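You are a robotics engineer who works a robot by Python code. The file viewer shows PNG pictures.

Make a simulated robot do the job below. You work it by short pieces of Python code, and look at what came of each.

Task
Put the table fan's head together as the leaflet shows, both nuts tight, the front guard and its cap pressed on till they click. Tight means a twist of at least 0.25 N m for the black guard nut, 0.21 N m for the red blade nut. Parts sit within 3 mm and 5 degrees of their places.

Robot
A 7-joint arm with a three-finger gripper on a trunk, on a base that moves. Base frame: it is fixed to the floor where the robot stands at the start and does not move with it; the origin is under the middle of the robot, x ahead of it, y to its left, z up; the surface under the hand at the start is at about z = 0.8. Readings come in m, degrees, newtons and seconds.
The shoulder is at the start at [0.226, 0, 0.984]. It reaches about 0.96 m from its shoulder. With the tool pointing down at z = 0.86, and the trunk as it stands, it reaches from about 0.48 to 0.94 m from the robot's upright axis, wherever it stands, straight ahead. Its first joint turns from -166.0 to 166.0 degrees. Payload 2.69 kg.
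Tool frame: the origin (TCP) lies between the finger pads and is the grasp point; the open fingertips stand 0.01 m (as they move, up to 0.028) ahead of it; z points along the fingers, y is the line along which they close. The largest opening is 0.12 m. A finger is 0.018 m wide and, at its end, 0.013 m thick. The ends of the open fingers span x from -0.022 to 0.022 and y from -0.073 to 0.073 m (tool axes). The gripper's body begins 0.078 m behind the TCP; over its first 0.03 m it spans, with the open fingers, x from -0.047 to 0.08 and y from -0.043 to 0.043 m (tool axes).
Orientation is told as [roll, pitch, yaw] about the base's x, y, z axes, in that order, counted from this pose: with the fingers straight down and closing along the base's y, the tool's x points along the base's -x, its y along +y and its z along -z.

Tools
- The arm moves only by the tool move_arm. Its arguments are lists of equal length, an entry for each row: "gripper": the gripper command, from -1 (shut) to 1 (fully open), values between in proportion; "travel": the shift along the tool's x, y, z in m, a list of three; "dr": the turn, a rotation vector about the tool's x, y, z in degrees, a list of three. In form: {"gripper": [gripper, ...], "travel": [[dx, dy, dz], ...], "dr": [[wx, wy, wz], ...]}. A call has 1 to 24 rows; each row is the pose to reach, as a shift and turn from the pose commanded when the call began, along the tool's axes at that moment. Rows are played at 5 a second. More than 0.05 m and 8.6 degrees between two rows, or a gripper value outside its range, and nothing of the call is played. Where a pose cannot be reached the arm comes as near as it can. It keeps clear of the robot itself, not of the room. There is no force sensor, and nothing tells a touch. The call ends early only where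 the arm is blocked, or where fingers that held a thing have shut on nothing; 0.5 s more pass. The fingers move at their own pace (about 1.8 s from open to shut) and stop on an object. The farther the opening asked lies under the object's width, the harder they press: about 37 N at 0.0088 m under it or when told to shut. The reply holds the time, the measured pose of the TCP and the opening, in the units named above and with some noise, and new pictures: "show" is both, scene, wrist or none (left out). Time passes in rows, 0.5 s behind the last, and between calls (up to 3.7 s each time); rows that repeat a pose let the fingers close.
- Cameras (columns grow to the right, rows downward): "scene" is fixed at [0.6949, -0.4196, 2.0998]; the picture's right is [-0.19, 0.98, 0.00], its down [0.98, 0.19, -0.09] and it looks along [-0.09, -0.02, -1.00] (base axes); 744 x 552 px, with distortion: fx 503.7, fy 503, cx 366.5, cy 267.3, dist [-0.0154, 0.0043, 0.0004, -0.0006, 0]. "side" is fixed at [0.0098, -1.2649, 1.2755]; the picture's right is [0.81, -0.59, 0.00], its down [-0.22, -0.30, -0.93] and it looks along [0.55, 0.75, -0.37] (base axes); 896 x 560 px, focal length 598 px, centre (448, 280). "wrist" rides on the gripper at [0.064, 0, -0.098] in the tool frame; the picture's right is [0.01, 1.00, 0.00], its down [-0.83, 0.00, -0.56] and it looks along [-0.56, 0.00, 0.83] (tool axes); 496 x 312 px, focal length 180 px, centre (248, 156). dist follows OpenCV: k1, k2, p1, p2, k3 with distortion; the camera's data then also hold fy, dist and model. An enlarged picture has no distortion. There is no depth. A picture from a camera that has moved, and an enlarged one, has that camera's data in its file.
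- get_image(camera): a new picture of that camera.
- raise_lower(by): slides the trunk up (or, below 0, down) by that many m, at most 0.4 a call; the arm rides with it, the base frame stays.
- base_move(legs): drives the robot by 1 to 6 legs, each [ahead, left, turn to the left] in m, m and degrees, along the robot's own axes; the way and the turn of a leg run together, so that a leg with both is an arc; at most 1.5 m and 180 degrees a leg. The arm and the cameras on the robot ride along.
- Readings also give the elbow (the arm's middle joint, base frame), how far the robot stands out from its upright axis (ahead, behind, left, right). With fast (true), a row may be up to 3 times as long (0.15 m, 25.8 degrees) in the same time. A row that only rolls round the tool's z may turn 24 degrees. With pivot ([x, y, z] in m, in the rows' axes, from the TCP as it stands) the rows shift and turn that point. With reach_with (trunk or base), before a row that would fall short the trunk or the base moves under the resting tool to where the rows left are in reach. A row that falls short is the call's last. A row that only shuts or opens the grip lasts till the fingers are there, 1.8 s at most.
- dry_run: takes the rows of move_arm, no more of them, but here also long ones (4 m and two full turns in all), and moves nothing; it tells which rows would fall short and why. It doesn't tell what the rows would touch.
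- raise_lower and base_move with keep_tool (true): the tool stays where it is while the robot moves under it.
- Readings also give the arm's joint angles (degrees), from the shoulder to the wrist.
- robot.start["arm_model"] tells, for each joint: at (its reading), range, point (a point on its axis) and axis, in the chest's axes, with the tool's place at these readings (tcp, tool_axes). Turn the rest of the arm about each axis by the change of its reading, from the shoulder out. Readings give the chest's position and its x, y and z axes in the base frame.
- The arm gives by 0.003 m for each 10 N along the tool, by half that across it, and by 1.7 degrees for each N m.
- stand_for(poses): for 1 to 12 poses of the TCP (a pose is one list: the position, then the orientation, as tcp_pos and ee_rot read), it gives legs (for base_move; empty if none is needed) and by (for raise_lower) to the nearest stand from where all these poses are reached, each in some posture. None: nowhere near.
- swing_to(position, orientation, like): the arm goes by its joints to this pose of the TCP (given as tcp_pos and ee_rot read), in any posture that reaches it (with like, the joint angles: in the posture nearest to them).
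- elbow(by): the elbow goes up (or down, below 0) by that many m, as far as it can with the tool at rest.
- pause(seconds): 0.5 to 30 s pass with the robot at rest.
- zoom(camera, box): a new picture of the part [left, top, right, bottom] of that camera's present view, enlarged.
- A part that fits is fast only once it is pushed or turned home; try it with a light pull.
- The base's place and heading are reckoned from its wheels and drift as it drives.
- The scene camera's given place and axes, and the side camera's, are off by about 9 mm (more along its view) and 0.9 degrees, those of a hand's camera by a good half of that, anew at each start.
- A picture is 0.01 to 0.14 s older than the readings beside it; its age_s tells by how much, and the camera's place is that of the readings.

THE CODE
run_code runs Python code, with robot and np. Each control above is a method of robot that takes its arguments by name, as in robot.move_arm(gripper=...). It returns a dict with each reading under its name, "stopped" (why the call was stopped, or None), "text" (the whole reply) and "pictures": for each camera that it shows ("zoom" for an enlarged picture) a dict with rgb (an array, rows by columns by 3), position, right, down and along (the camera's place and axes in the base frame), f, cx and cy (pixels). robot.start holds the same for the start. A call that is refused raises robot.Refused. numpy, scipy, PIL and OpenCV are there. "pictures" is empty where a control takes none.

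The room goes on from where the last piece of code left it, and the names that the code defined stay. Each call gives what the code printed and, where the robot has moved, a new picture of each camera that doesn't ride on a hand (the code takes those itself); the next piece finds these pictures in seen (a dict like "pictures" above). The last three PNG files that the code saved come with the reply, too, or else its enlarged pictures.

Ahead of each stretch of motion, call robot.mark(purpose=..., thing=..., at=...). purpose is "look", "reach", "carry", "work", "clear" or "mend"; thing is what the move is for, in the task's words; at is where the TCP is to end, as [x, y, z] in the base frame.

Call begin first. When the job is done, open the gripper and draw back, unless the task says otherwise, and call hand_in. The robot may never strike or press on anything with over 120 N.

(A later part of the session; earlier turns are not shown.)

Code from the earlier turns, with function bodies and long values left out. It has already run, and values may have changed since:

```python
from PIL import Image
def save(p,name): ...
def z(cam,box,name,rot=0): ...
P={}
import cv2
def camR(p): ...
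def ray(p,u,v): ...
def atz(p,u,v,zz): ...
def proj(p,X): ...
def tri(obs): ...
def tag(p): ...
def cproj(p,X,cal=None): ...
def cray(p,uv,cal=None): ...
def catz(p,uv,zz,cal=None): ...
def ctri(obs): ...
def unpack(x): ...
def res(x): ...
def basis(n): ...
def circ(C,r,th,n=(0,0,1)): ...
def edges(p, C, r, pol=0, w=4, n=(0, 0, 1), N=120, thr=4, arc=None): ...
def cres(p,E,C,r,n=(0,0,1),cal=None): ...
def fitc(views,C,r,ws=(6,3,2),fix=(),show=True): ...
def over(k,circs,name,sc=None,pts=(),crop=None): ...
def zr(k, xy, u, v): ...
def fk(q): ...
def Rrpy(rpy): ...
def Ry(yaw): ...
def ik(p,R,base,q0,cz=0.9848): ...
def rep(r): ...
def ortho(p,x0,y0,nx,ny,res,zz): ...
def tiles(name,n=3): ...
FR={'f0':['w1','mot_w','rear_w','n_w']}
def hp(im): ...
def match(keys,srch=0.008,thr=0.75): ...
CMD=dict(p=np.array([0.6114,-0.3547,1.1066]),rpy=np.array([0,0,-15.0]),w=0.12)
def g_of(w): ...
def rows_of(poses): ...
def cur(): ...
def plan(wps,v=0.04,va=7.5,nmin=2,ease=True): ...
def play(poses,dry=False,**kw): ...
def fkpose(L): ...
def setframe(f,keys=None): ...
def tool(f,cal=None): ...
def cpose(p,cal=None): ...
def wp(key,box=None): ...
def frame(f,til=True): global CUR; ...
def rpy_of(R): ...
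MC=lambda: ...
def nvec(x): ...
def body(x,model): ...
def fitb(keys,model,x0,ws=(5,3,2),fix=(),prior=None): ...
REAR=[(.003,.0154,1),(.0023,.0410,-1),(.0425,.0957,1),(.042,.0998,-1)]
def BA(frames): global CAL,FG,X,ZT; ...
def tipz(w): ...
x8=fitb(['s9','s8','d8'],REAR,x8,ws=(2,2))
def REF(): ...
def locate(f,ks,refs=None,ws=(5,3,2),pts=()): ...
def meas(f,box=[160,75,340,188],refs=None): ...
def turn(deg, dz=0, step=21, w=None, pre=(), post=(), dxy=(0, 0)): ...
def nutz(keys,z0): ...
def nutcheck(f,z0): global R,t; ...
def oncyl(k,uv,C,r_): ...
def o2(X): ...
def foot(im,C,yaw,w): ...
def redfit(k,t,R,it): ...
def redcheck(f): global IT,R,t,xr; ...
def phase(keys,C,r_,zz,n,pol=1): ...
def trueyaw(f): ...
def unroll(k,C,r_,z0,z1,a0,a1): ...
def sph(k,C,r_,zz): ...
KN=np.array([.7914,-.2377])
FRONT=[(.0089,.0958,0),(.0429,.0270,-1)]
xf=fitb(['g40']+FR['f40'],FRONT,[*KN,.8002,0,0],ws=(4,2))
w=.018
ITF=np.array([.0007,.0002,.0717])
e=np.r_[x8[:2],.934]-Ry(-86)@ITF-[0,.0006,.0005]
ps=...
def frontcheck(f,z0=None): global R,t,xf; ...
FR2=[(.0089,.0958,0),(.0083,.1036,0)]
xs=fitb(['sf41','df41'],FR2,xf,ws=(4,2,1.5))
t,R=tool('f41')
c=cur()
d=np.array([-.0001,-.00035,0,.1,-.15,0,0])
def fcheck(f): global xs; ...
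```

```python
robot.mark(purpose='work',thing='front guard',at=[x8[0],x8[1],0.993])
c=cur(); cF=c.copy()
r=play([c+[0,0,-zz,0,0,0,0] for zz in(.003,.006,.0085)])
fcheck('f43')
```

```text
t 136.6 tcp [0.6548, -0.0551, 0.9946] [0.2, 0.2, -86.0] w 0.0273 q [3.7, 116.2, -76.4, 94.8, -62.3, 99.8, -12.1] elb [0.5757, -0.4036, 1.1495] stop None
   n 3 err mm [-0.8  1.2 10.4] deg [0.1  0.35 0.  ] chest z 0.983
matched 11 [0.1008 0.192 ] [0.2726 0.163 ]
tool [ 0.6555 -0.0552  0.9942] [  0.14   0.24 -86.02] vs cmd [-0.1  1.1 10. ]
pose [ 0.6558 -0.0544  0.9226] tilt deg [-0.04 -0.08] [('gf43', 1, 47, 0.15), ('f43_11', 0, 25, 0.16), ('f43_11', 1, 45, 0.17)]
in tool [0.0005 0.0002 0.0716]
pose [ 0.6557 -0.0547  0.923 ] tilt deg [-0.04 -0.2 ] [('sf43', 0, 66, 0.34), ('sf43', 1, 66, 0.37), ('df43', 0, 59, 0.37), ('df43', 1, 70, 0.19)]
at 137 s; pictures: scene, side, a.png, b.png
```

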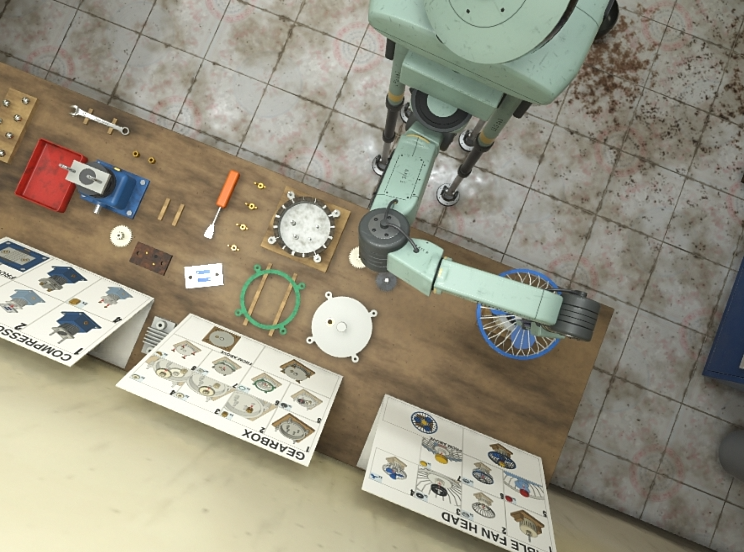

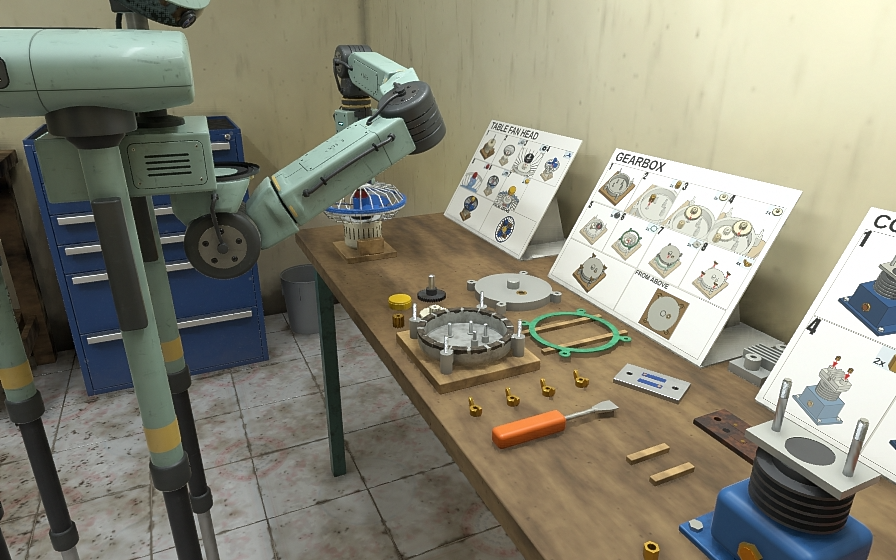

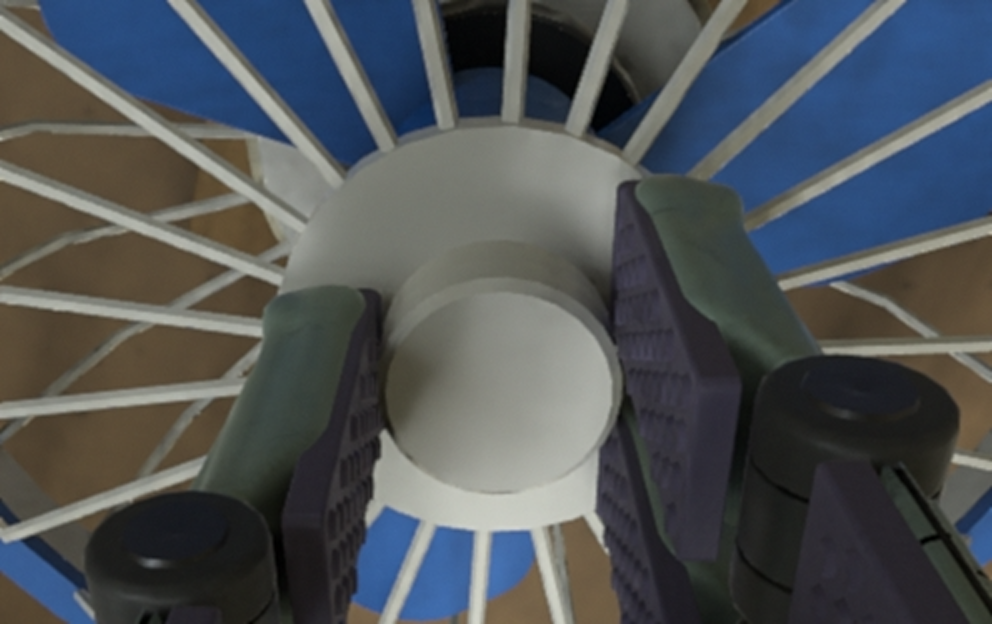

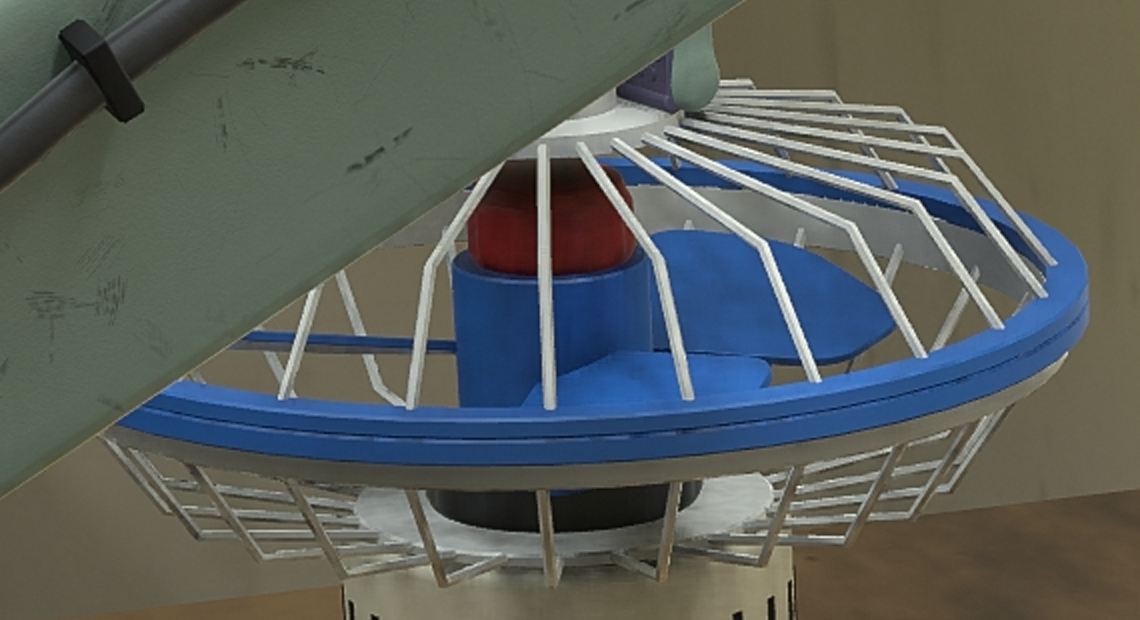

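```python
c=cur()
r=play([c+[0,0,-zz,0,0,0,0] for zz in(.0025,.0048)])
fcheck('f44')
ims=[cv2.resize(P[k]['rgb'][220:300,440:700],None,fx=4,fy=4,interpolation=cv2.INTER_CUBIC) for k in('df42','df43','df44')]
Image.fromarray(np.vstack(ims)).save('c.png')
```

```text
t 137.3 tcp [0.6548, -0.0551, 0.9945] [0.3, 0.3, -86.0] w 0.0273 q [3.7, 116.1, -76.4, 94.9, -62.4, 99.7, -12.1] elb [0.5757, -0.4036, 1.1495] stop None
   n 2 err mm [-0.8  1.2 15.1] deg [0.2  0.45 0.  ] chest z 0.9831
matched 11 [-0.0658  0.42  ] [0.0999 0.114 ]
tool [ 0.6554 -0.0552  0.9941] [  0.23   0.32 -86.  ] vs cmd [-0.2  1.1 14.7]
pose [ 0.6557 -0.0543  0.9225] tilt deg [-0.03 -0.1 ] [('gf44', 1, 47, 0.16), ('f44_01', 1, 22, 0.14), ('f44_11', 0, 24, 0.13), ('f44_11', 1, 47, 0.18)]
in tool [0.0004 0.0001 0.0716]
pose [ 0.6557 -0.0547  0.923 ] tilt deg [-0.04 -0.21] [('sf44', 0, 70, 0.32), ('sf44', 1, 68, 0.38), ('df44', 0, 58, 0.35), ('df44', 1, 71, 0.16)]
at 137 s; pictures: scene, side, a.png, b.png, c.png
```

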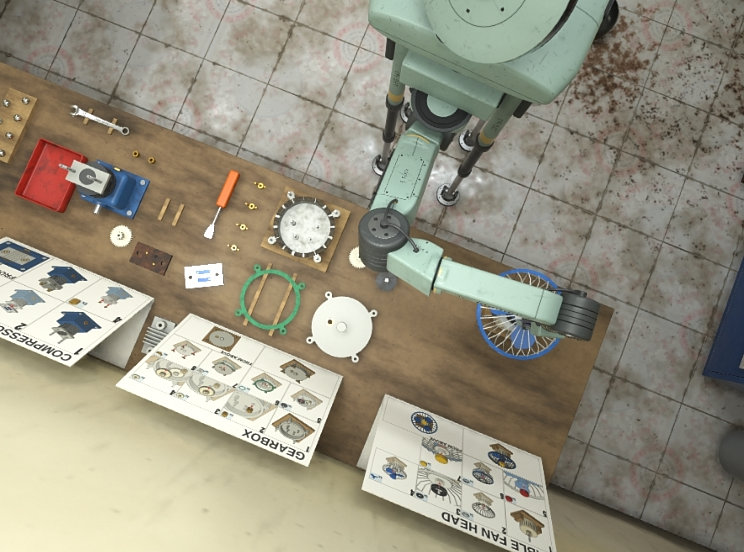

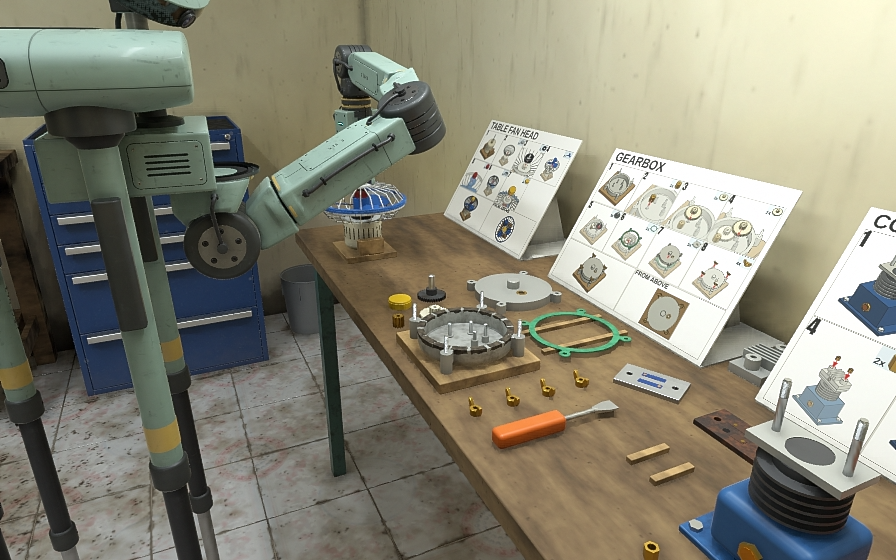

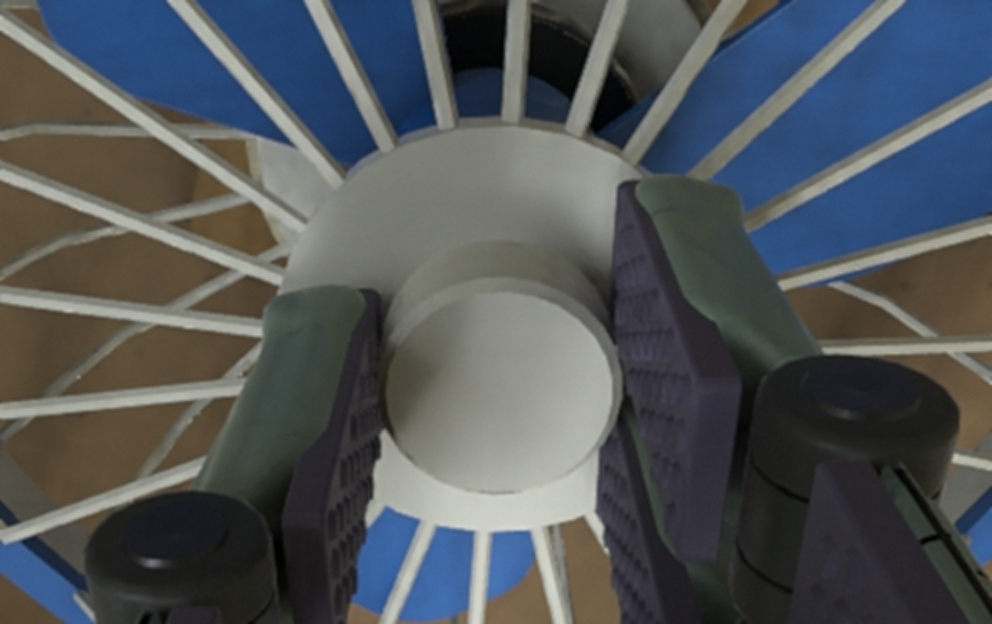

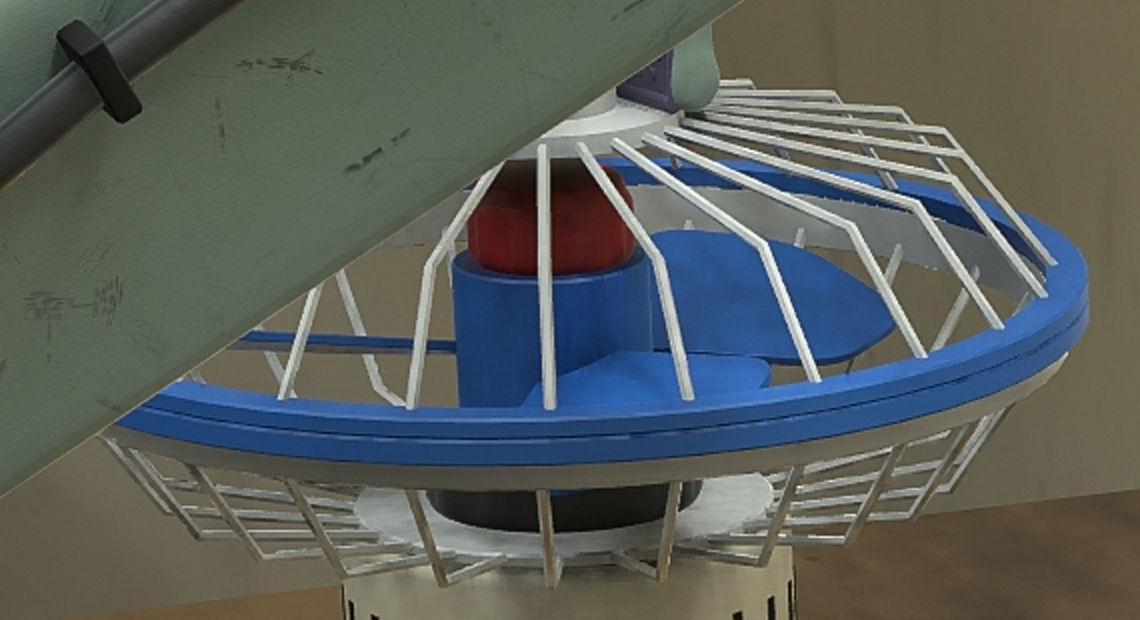

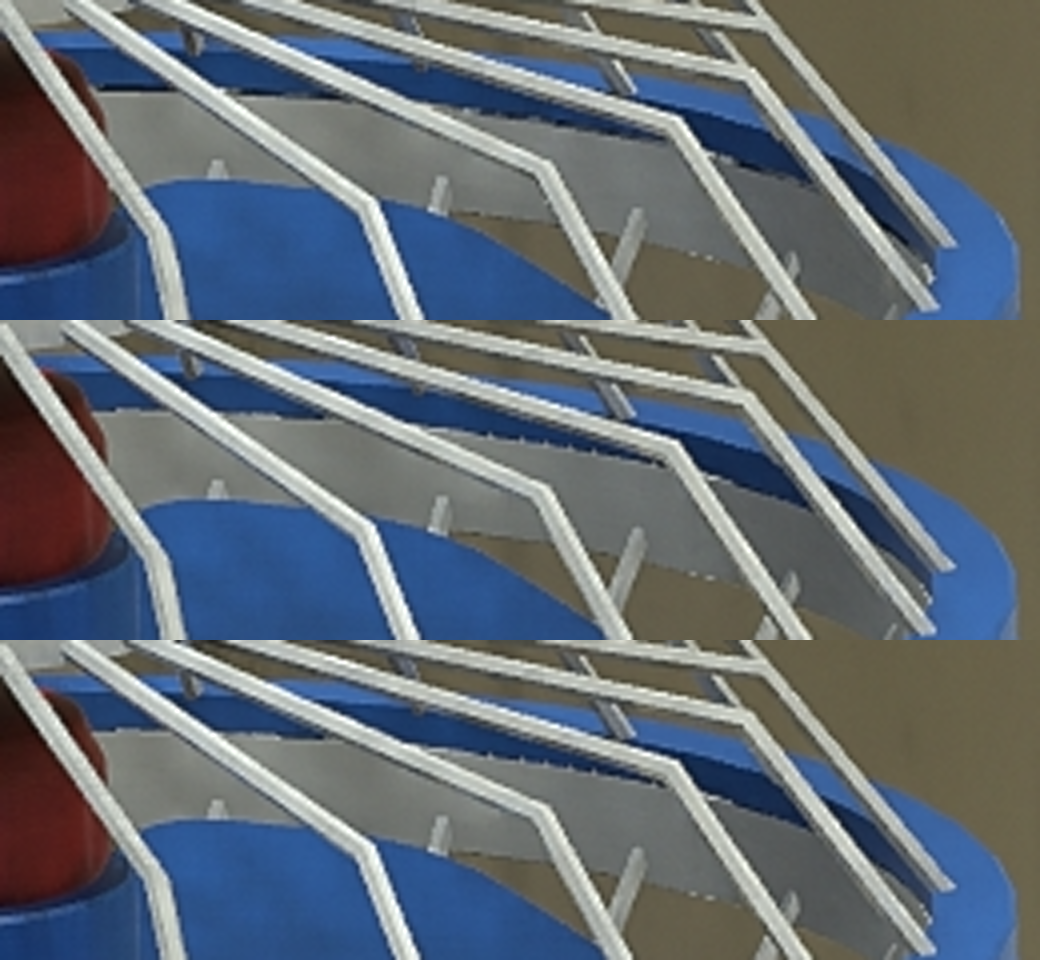

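```python
c=cur()
r=play([np.r_[c[:2],zz,c[3:]] for zz in(.987,.993,.9963)])
fcheck('f45')
```

```text
t 138.1 tcp [0.6549, -0.055, 0.9946] [0.2, 0.1, -86.0] w 0.0273 q [3.7, 116.5, -76.3, 94.9, -62.1, 99.9, -12.1] elb [0.5712, -0.3992, 1.1508] stop None
   n 3 err mm [-0.7  1.3 -1.7] deg [0.1  0.25 0.  ] chest z 0.9839
matched 11 [-0.4455  0.0153] [0.1127 0.1358]
tool [ 0.6549 -0.0554  0.9943] [  0.16   0.08 -86.01] vs cmd [-0.7  0.9 -2. ]
pose [ 0.6552 -0.0547  0.9227] tilt deg [-0.03 -0.09] [('gf45', 1, 46, 0.15), ('f45_01', 1, 22, 0.2), ('f45_11', 0, 26, 0.12), ('f45_11', 1, 47, 0.16)]
in tool [0.0006 0.0002 0.0716]
pose [ 0.6557 -0.0547  0.923 ] tilt deg [-0.03 -0.19] [('sf45', 0, 68, 0.31), ('sf45', 1, 68, 0.35), ('df45', 0, 57, 0.42), ('df45', 1, 69, 0.18)]
at 138 s; pictures: scene, side, a.png, b.png
```

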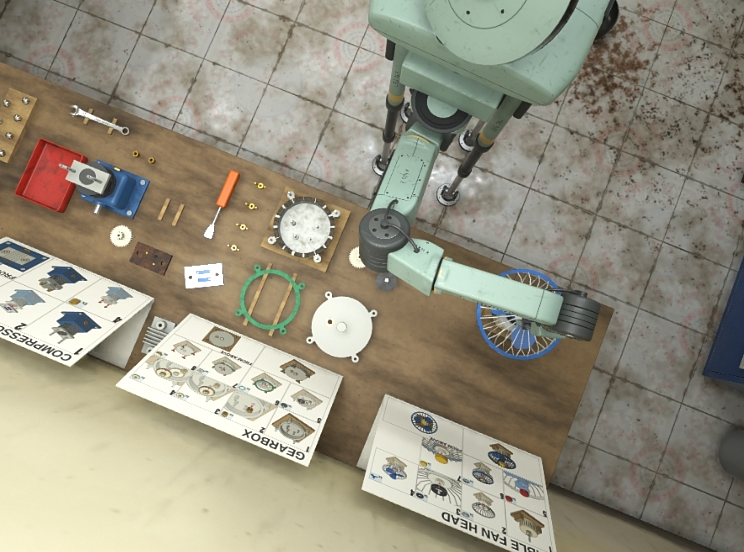

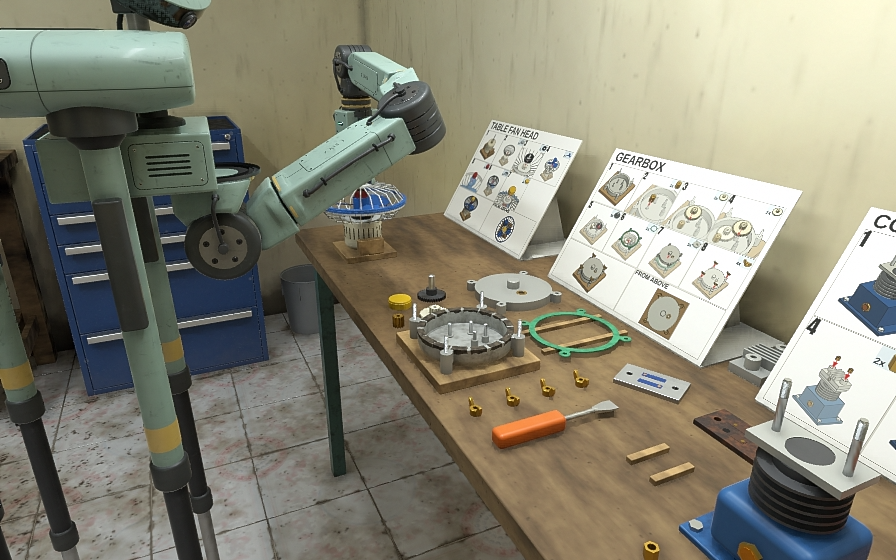

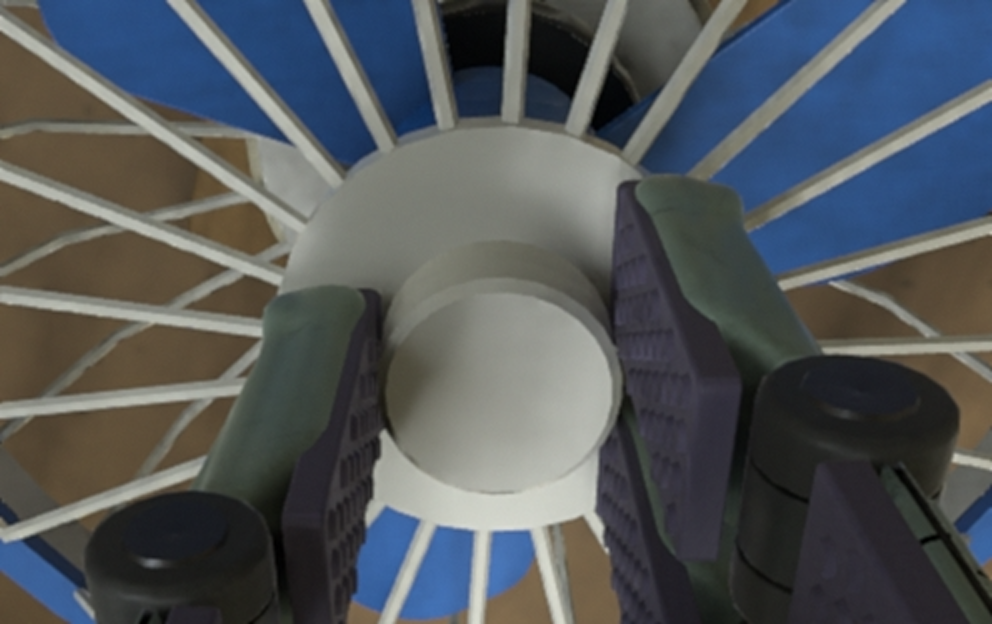

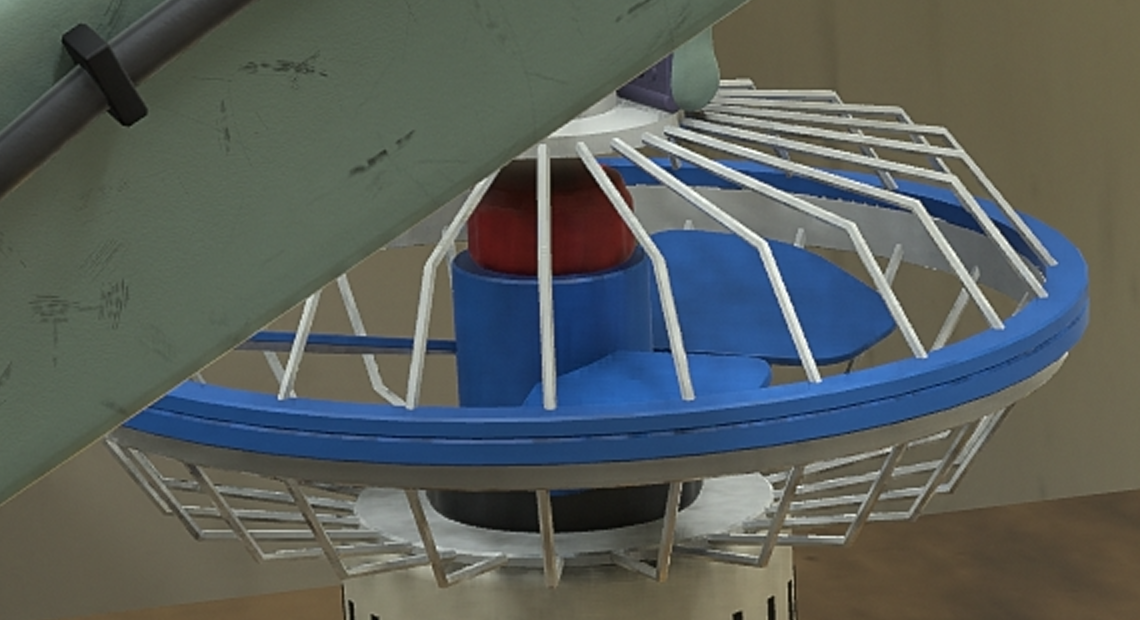

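```python
CP=np.array([.5566,-.3703]); c=cur(); XF=xs.copy()
CMD['w']=.042
allp=plan([[c[0]-.001,c[1]-.003,1.02,0,0,-85,.044],[c[0]-.022,c[1]-.07,1.026,0,0,-70,.05],[CP[0]+.035,CP[1]+.10,.985,0,0,-40,.058],[CP[0]+.004,CP[1]+.012,.92,0,0,-23,.06],[CP[0],CP[1]-.001,.872,0,0,-20,.06]],v=.036)
print(allp[:,:3])
play(list(allp)+[np.r_[CP,.829,0,0,-20,.06]],dry=True)
```

```text
[[ 0.6553 -0.0571  1.0104]
 [ 0.649  -0.0768  1.0238]
 [ 0.6387 -0.1095  1.0257]
 [ 0.6287 -0.1426  1.0252]
 [ 0.6193 -0.1754  1.0196]
 [ 0.6103 -0.2075  1.0102]
 [ 0.6013 -0.2387  0.9984]
 [ 0.5919 -0.2694  0.9854]
 [ 0.5818 -0.2991  0.971 ]
 [ 0.5716 -0.3272  0.9535]
 [ 0.5629 -0.3515  0.9307]
 [ 0.5583 -0.3656  0.901 ]
 [ 0.5569 -0.3702  0.8806]
 [ 0.5566 -0.3713  0.872 ]]
15 every row is in reach
at 138 s; pictures: scene, side
```

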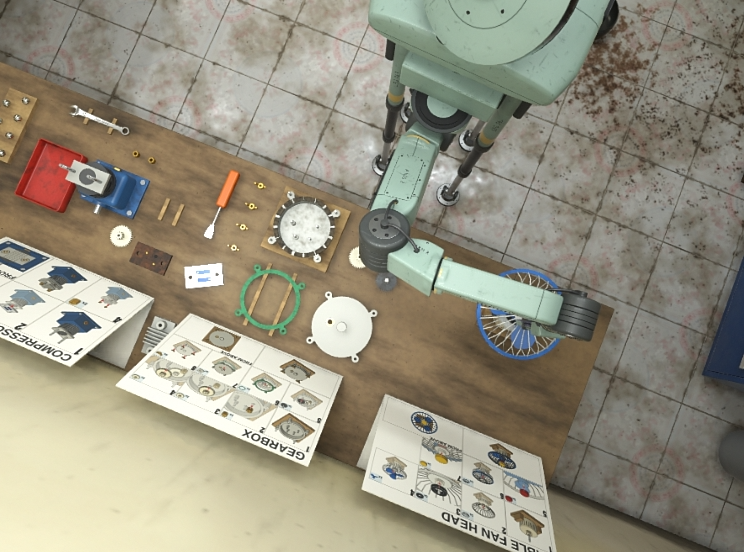

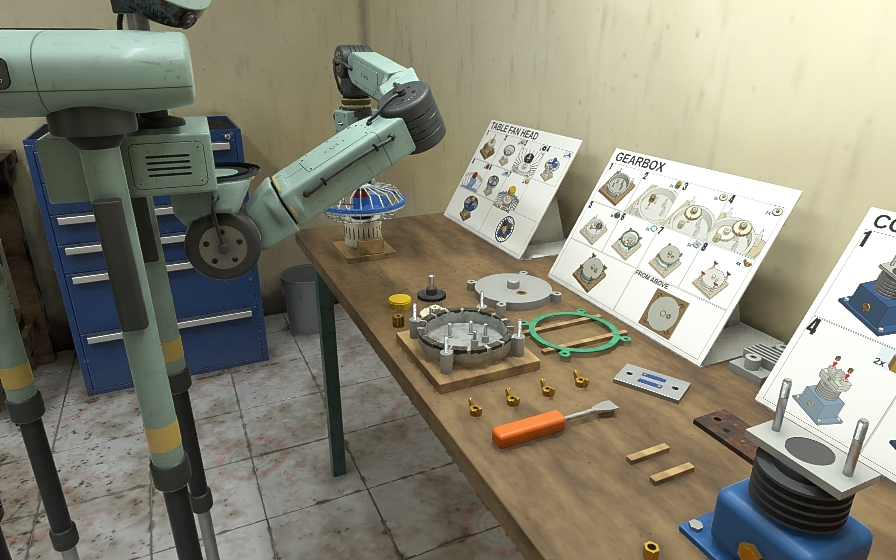

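```python
robot.mark(purpose='clear',thing='front guard',at=allp[1,:3].tolist())
r=play([np.r_[c[:6],.042]]+list(allp[:2]))
robot.mark(purpose='reach',thing='cap',at=[CP[0],CP[1],0.83])
r=play(allp[2:])
frame('f46')
wp('g46',[165,65,335,172])
t,R=tool('f46'); print(t,rpy_of(R))
def capmodel(k,R):
    yaw=rpy_of(R)[2]; return [(.015,.0208,0,{k:(yaw-60,yaw+60)}),(.0005,.0215,0,{k:(yaw+120,yaw+240)})]
xc=fitb(['g46'],capmodel('g46',R),[*CP,.8002,0,0],fix=(2,3,4))
over('g46',body(xc,capmodel('g46',R)),'a.png'); over('w',[],'b.png')
P['s46']=z('scene',[458,266,586,362],'c.png')
P['d46']=robot.zoom(camera='side',box=[290,150,440,244])['pictures']['zoom']
XF=fitb(['s46','df45'],FR2+[(.0429,.027,-1,{'s46':(0,360)})],XF,ws=(2,1.5))
```

```text
t 139.7 tcp [0.6486, -0.0749, 1.0231] [0.1, -0.1, -81.1] w 0.0465 q [6.4, 117.5, -72.2, 94.8, -60.3, 103.3, -17.7] elb [0.5651, -0.4128, 1.1601] stop None
   n 3 err mm [-0.4  1.9 -0.7] deg [ 0.1  -0.1  -0.25] chest z 0.9844
t 142.6 tcp [0.5578, -0.3707, 0.8709] [0.2, -0.3, -19.9] w 0.059 q [63.7, 98.3, -68.9, 138.4, -68.9, 97.3, -97.4] elb [0.3624, -0.6717, 1.0479] stop None
   n 12 err mm [ 1.2  0.6 -1.1] deg [ 0.2 -0.3  0.1] chest z 0.9828
matched 23 [-0.136  -0.3453] [0.1053 0.4865]
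[ 0.5577 -0.3701  0.8716] [  0.1181  -0.2945 -19.9241]
pose [ 0.5576 -0.3699  0.8002] tilt deg [0. 0.] [('g46', 0, 120, 0.08), ('g46', 1, 42, 1.15)]
pose [ 0.6558 -0.0546  0.9228] tilt deg [ 0.   -0.06] [('s46', 0, 96, 0.19), ('s46', 1, 99, 0.32), ('s46', 2, 104, 0.19), ('df45', 0, 58, 0.29), ('df45', 1, 67, 0.24)]
at 143 s; pictures: scene, side, a.png, b.png, c.png
```

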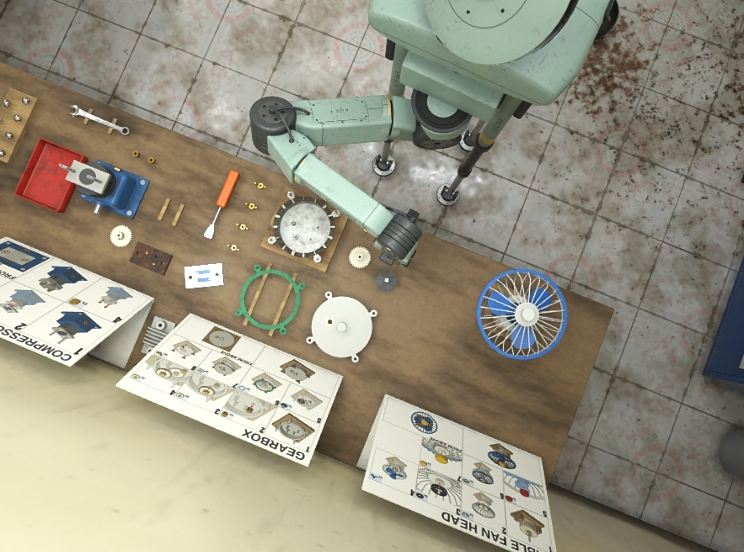

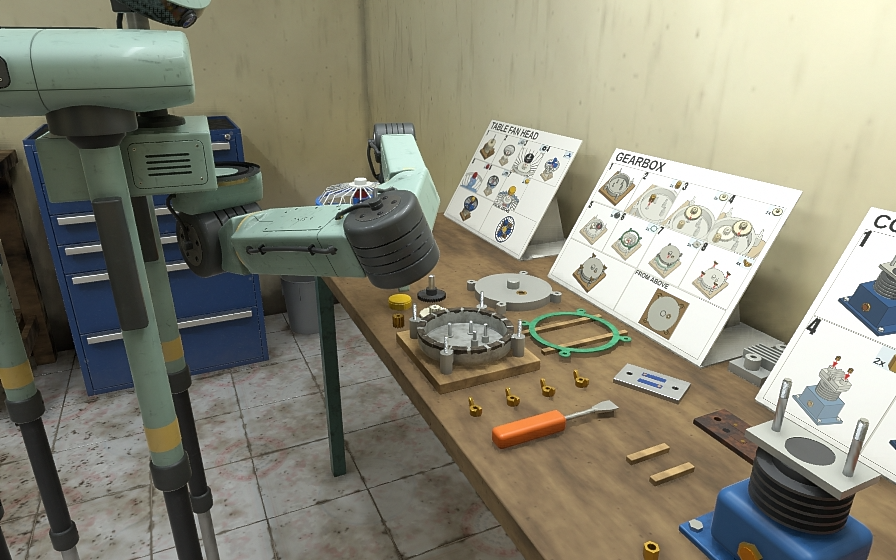

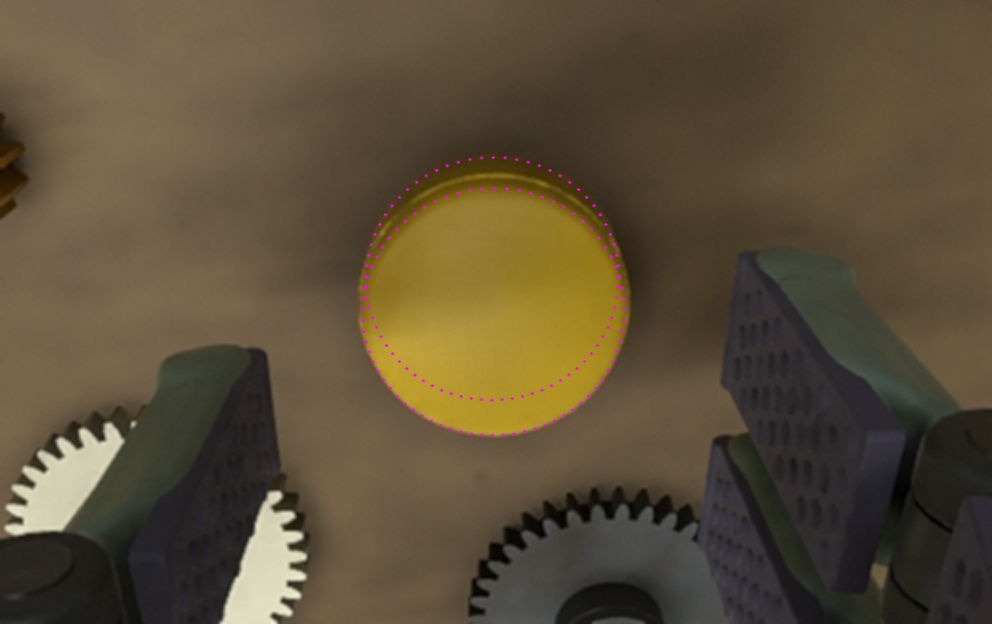

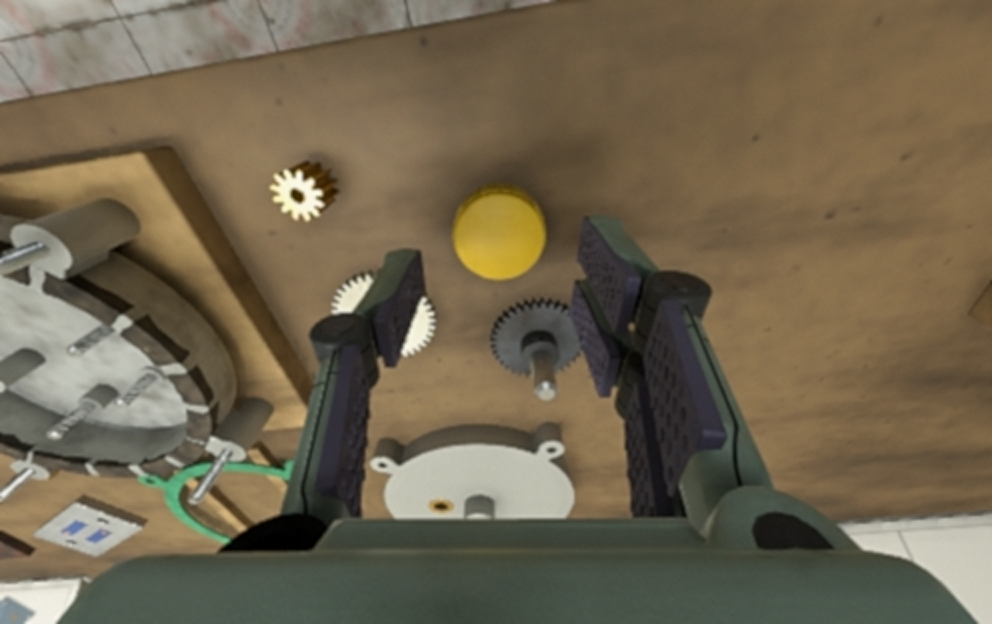

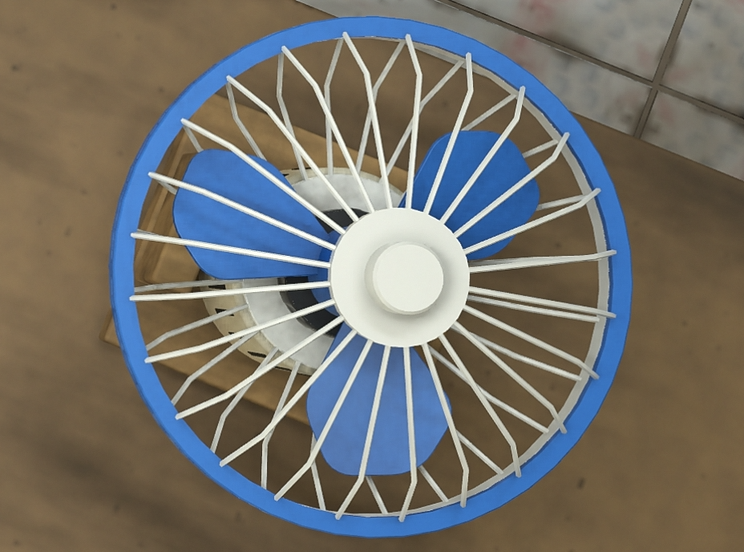

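```python
c=cur(); g=c.copy(); g[:2]+=(xc[:2]*.7+CP*.3)-t[:2]; g[2]=.8298; g[3:5]=[-.1,.15]; g[6]=.056
r=play(list(plan([g],v=.02))+[np.r_[g[:6],.034]])
frame('f47')
wp('g47',[180,88,320,176])
t,R=tool('f47'); print(t,rpy_of(R))
def capfit(k,t,R,it):
    yaw=rpy_of(R)[2]
    mdl=[(.015,.0208,0,{k:(yaw-60,yaw+60)}),(.0005,.0215,0,{k:(yaw+125,yaw+235)})]
    x=fitb([k],mdl,[*(t+R@np.array(it)),0,0],fix=(2,3,4),ws=(7,4,2)); print('in tool',R.T@(x[:3]-t)); over(k,body(x,mdl),'a.png'); return x,R.T@(x[:3]-t)
xc,ITC=capfit('g47',t,R,[0,.0003,t[2]-.8002])
P['d47']=z('side',[330,250,480,344],'b.png'); over('d47',[],'b.png',sc=3,crop=(280,200,560,380))
```

```text
t 144.9 tcp [0.556, -0.3712, 0.8296] [-0.3, 0.1, -20.0] w 0.0427 q [63.8, 95.6, -75.9, 140.5, -75.4, 94.7, -96.9] elb [0.3642, -0.6745, 1.0287] stop None
   n 5 err mm [-0.2 -0.  -0.2] deg [-0.2  -0.05  0.  ] chest z 0.9828
matched 11 [-0.3214  0.2163] [0.101 0.234]
[ 0.5568 -0.3705  0.8297] [ -0.2114   0.1566 -20.0483]
pose [ 0.5565 -0.3704  0.8002] tilt deg [0. 0.] [('g47', 1, 90, 0.16)]
in tool [0.0002 0.0001 0.0295]
at 145 s; pictures: scene, side, a.png, b.png
```

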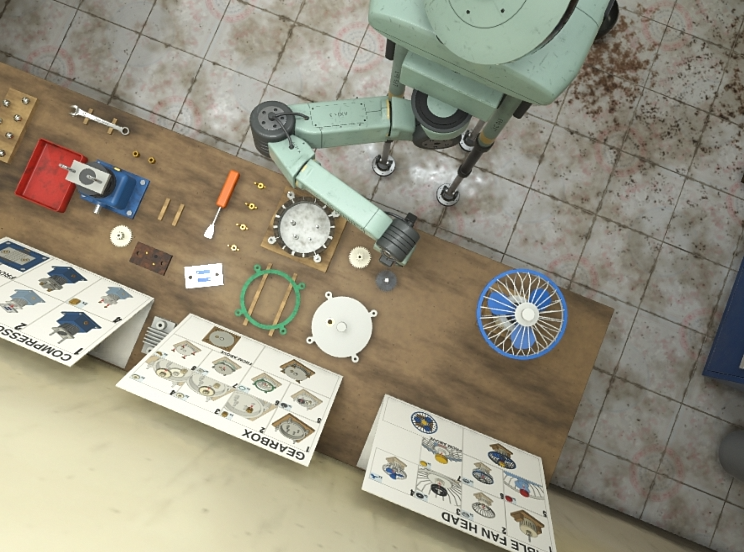

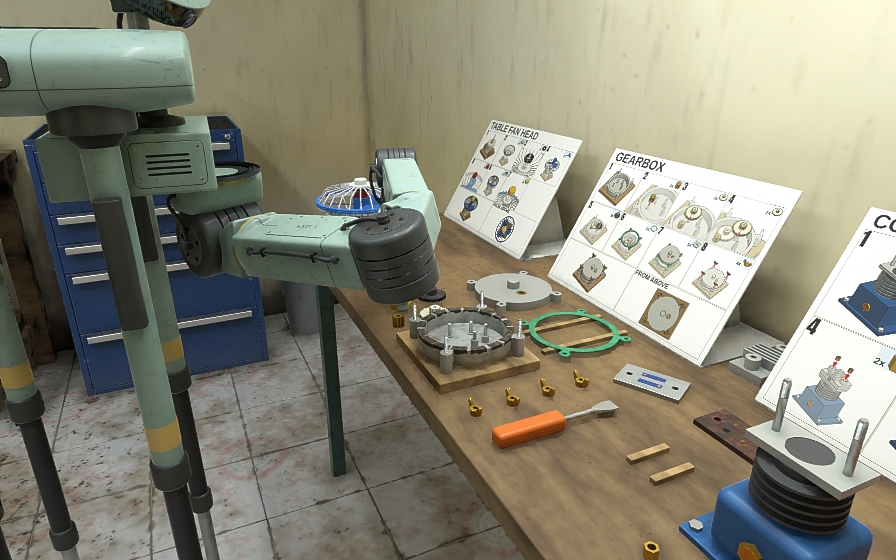

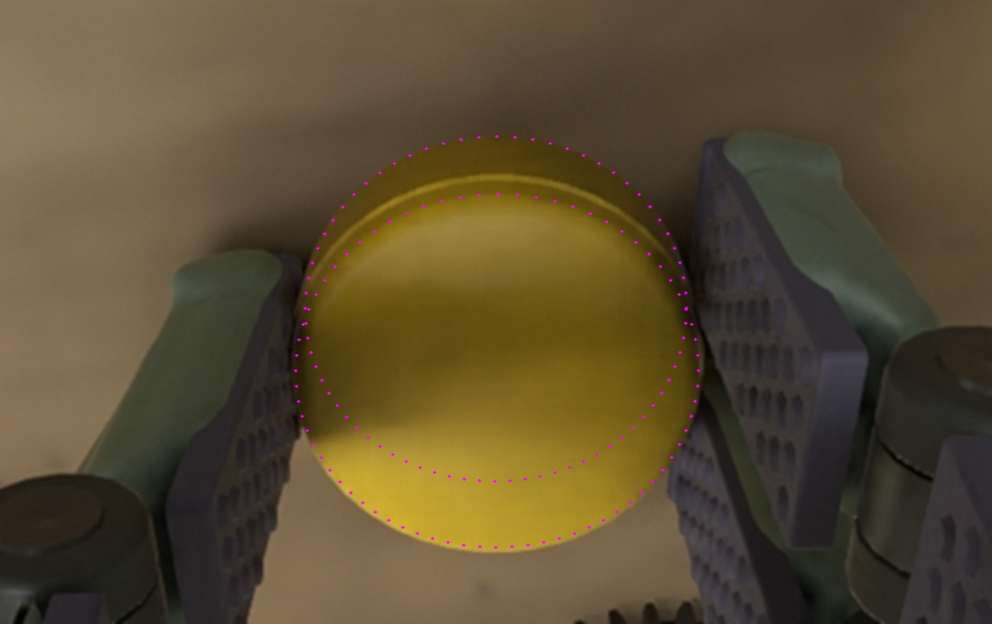

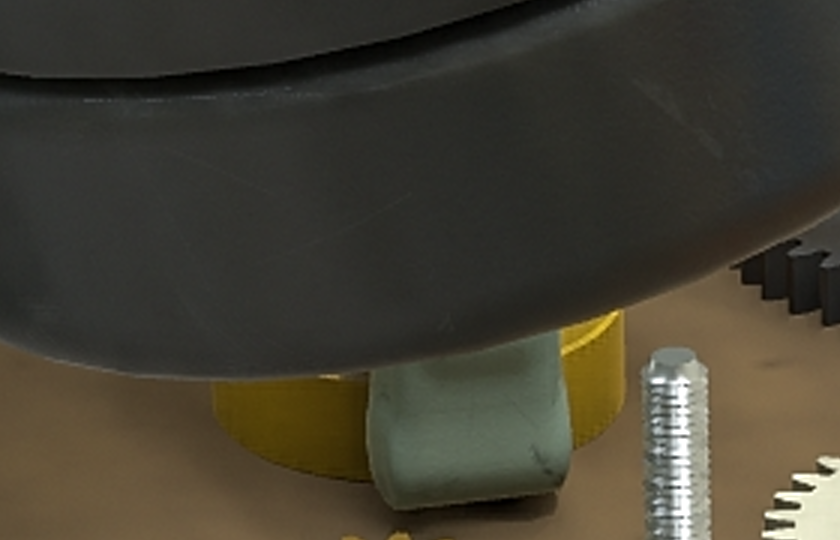

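```python
ITC=np.array([0,.00025,.0295]); c=cur(); w=.034
e=np.r_[XF[:2],.982]-Ry(-20)@ITC-[.0002,.001,.0005]
ps=plan([[c[0]+.002,c[1]+.004,.885,0,0,-20,w],[c[0]+.025,c[1]+.075,.985,0,0,-20,w],[c[0]+.06,c[1]+.19,1.03,0,0,-20,w],[e[0]-.006,e[1]-.02,1.027,0,0,-20,w],[*e,-.1,.1,-20,w]],v=.036)
robot.mark(purpose='carry',thing='cap',at=[XF[0],XF[1],0.996])
r=play(ps)
FREF=[(np.r_[XF[:2],XF[2]+.0089],.0958,0),(np.r_[XF[:2],XF[2]+.0085],.1036,0),(np.r_[XF[:2],XF[2]+.0429],.027,-1)]
def capcheck(f):
    global t,R,xc
    t,R=meas(f,box=[180,88,320,176],refs=FREF)
    xc,it=capfit('g'+f,t,R,ITC)
    over('g'+f,[[*xc[:2],xc[2]+.0005,.0215],[*XF[:2],XF[2]+.0429,.027]],'a.png'); over('w',[[*a,b] for a,b,_ in FREF],'b.png')
    k='d'+f; P[k]=robot.zoom(camera='side',box=[290,150,440,244])['pictures']['zoom']; over(k,[],'c.png',sc=2,crop=(150,110,720,420))
capcheck('f48')
```

```text
t 148.3 tcp [0.6559, -0.0559, 1.0102] [-0.1, -0.1, -20.1] w 0.0427 q [2.5, 115.1, -73.5, 93.0, -63.3, 103.7, -77.5] elb [0.5809, -0.3969, 1.1462] stop None
   n 15 err mm [ 0.4 -0.1 -0.8] deg [ 0.  -0.2 -0.1] chest z 0.9844
loc f48 [ 0.6562 -0.0563  1.0111] [ -0.11  -0.06 -20.07] corr [ 0.7 -0.   0.7] | vs cmd mm [ 0.7 -0.5  0.1] deg [-0.01 -0.16 -0.07] n 472
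pose [ 0.656  -0.0562  0.9816] tilt deg [0. 0.] [('gf48', 1, 120, 0.19)]
in tool [0.0003 0.0001 0.0295]
at 148 s; pictures: scene, side, a.png, b.png, c.png
```

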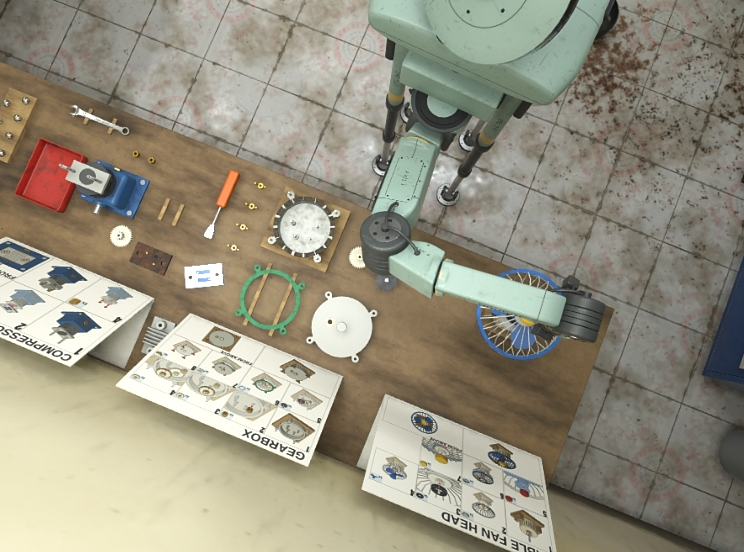

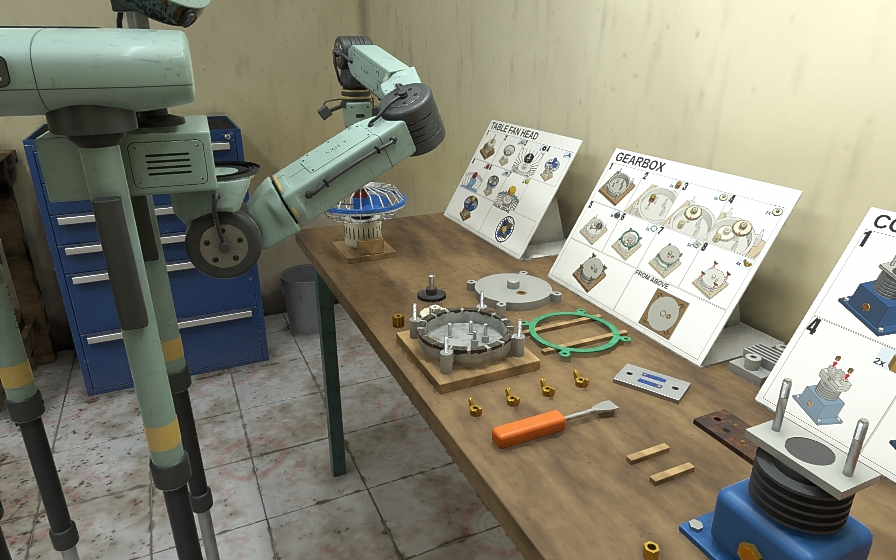

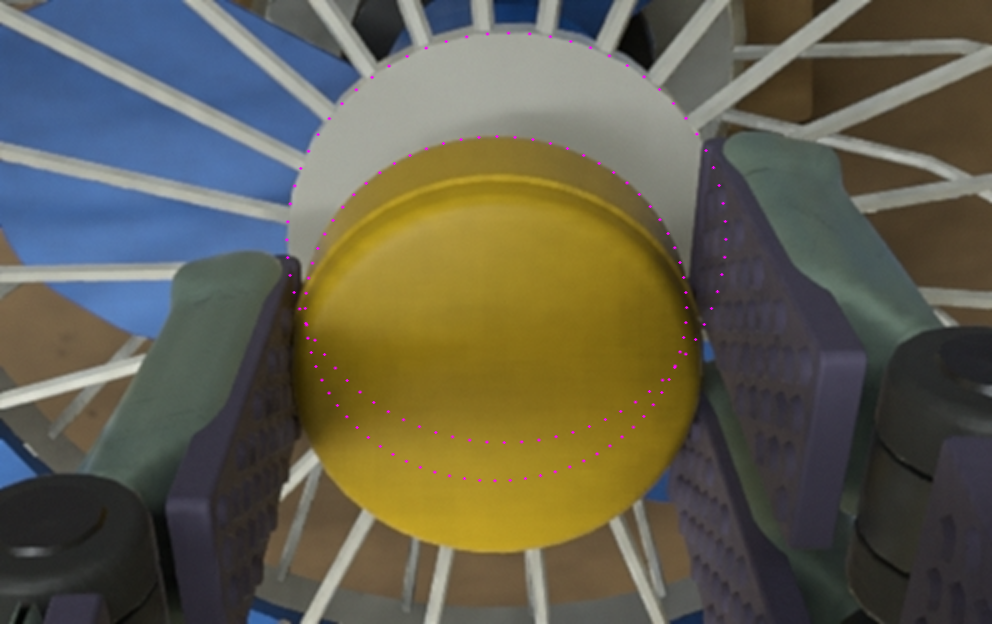

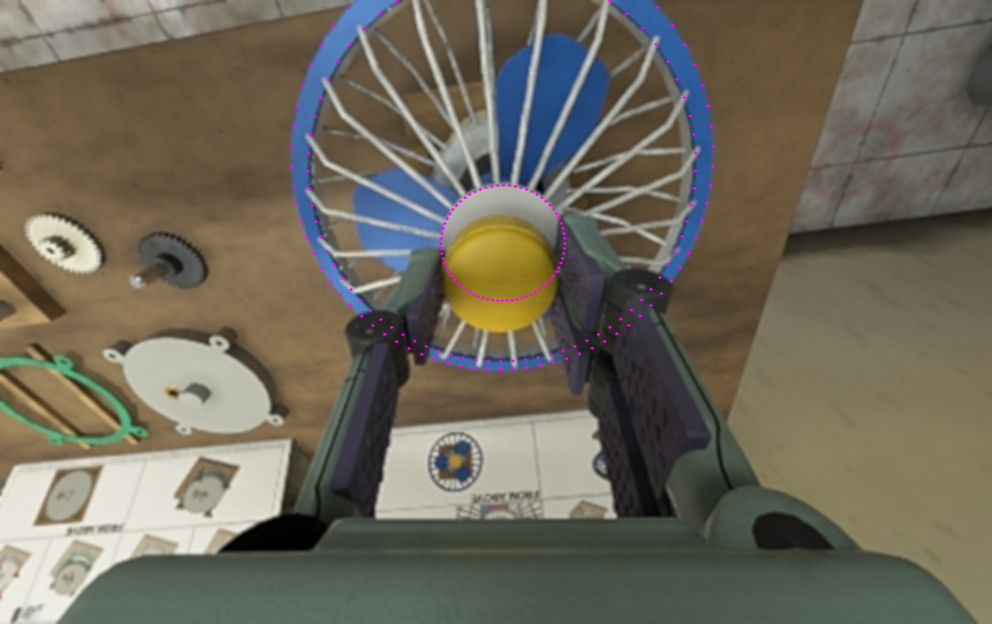

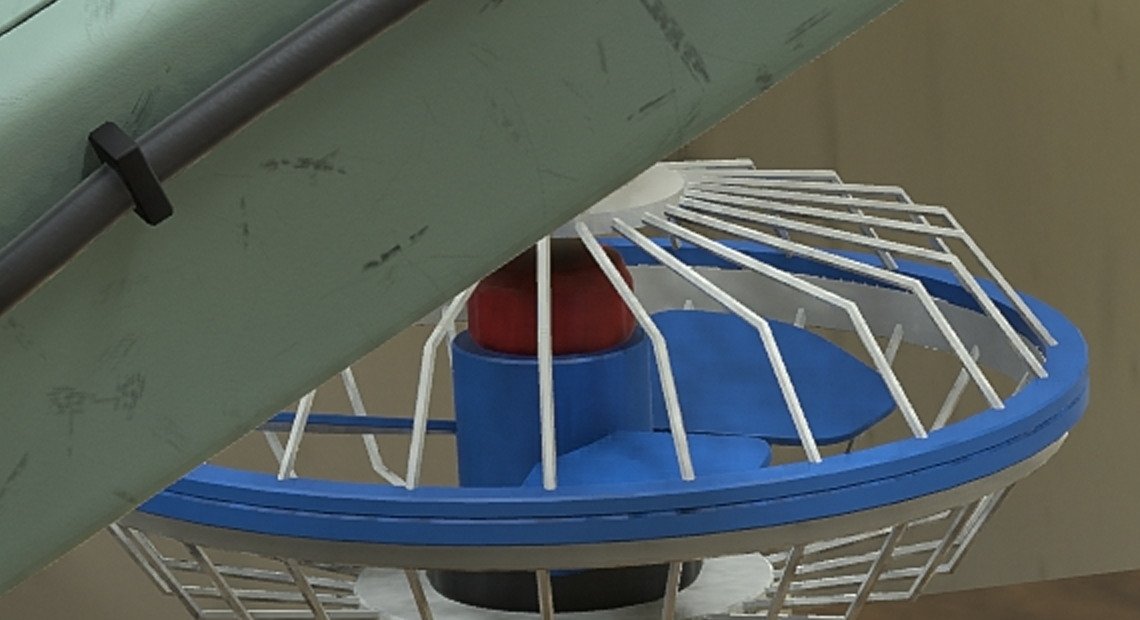

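```python
c=cur(); d=np.array([-.0001,.0014,-.003,0,.1,0,0])
r=play([c+d*.7,c+d])
capcheck('f49')
```

```text
t 149.0 tcp [0.6549, -0.0546, 1.0088] [-0.1, -0.1, -20.1] w 0.0427 q [2.3, 114.9, -73.8, 93.1, -63.5, 103.5, -77.3] elb [0.5793, -0.3915, 1.1444] stop None
   n 2 err mm [-0.5 -0.2  0.8] deg [ 0.  -0.3 -0.1] chest z 0.9845
loc f49 [ 0.6557 -0.054   1.0086] [ -0.13  -0.05 -20.09] corr [0.5 0.3 0. ] | vs cmd mm [0.3 0.4 0.6] deg [-0.03 -0.25 -0.09] n 487
pose [ 0.6555 -0.0539  0.9791] tilt deg [0. 0.] [('gf49', 1, 120, 0.18)]
in tool [0.0003 0.0001 0.0295]
at 149 s; pictures: scene, side, a.png, b.png, c.png
```

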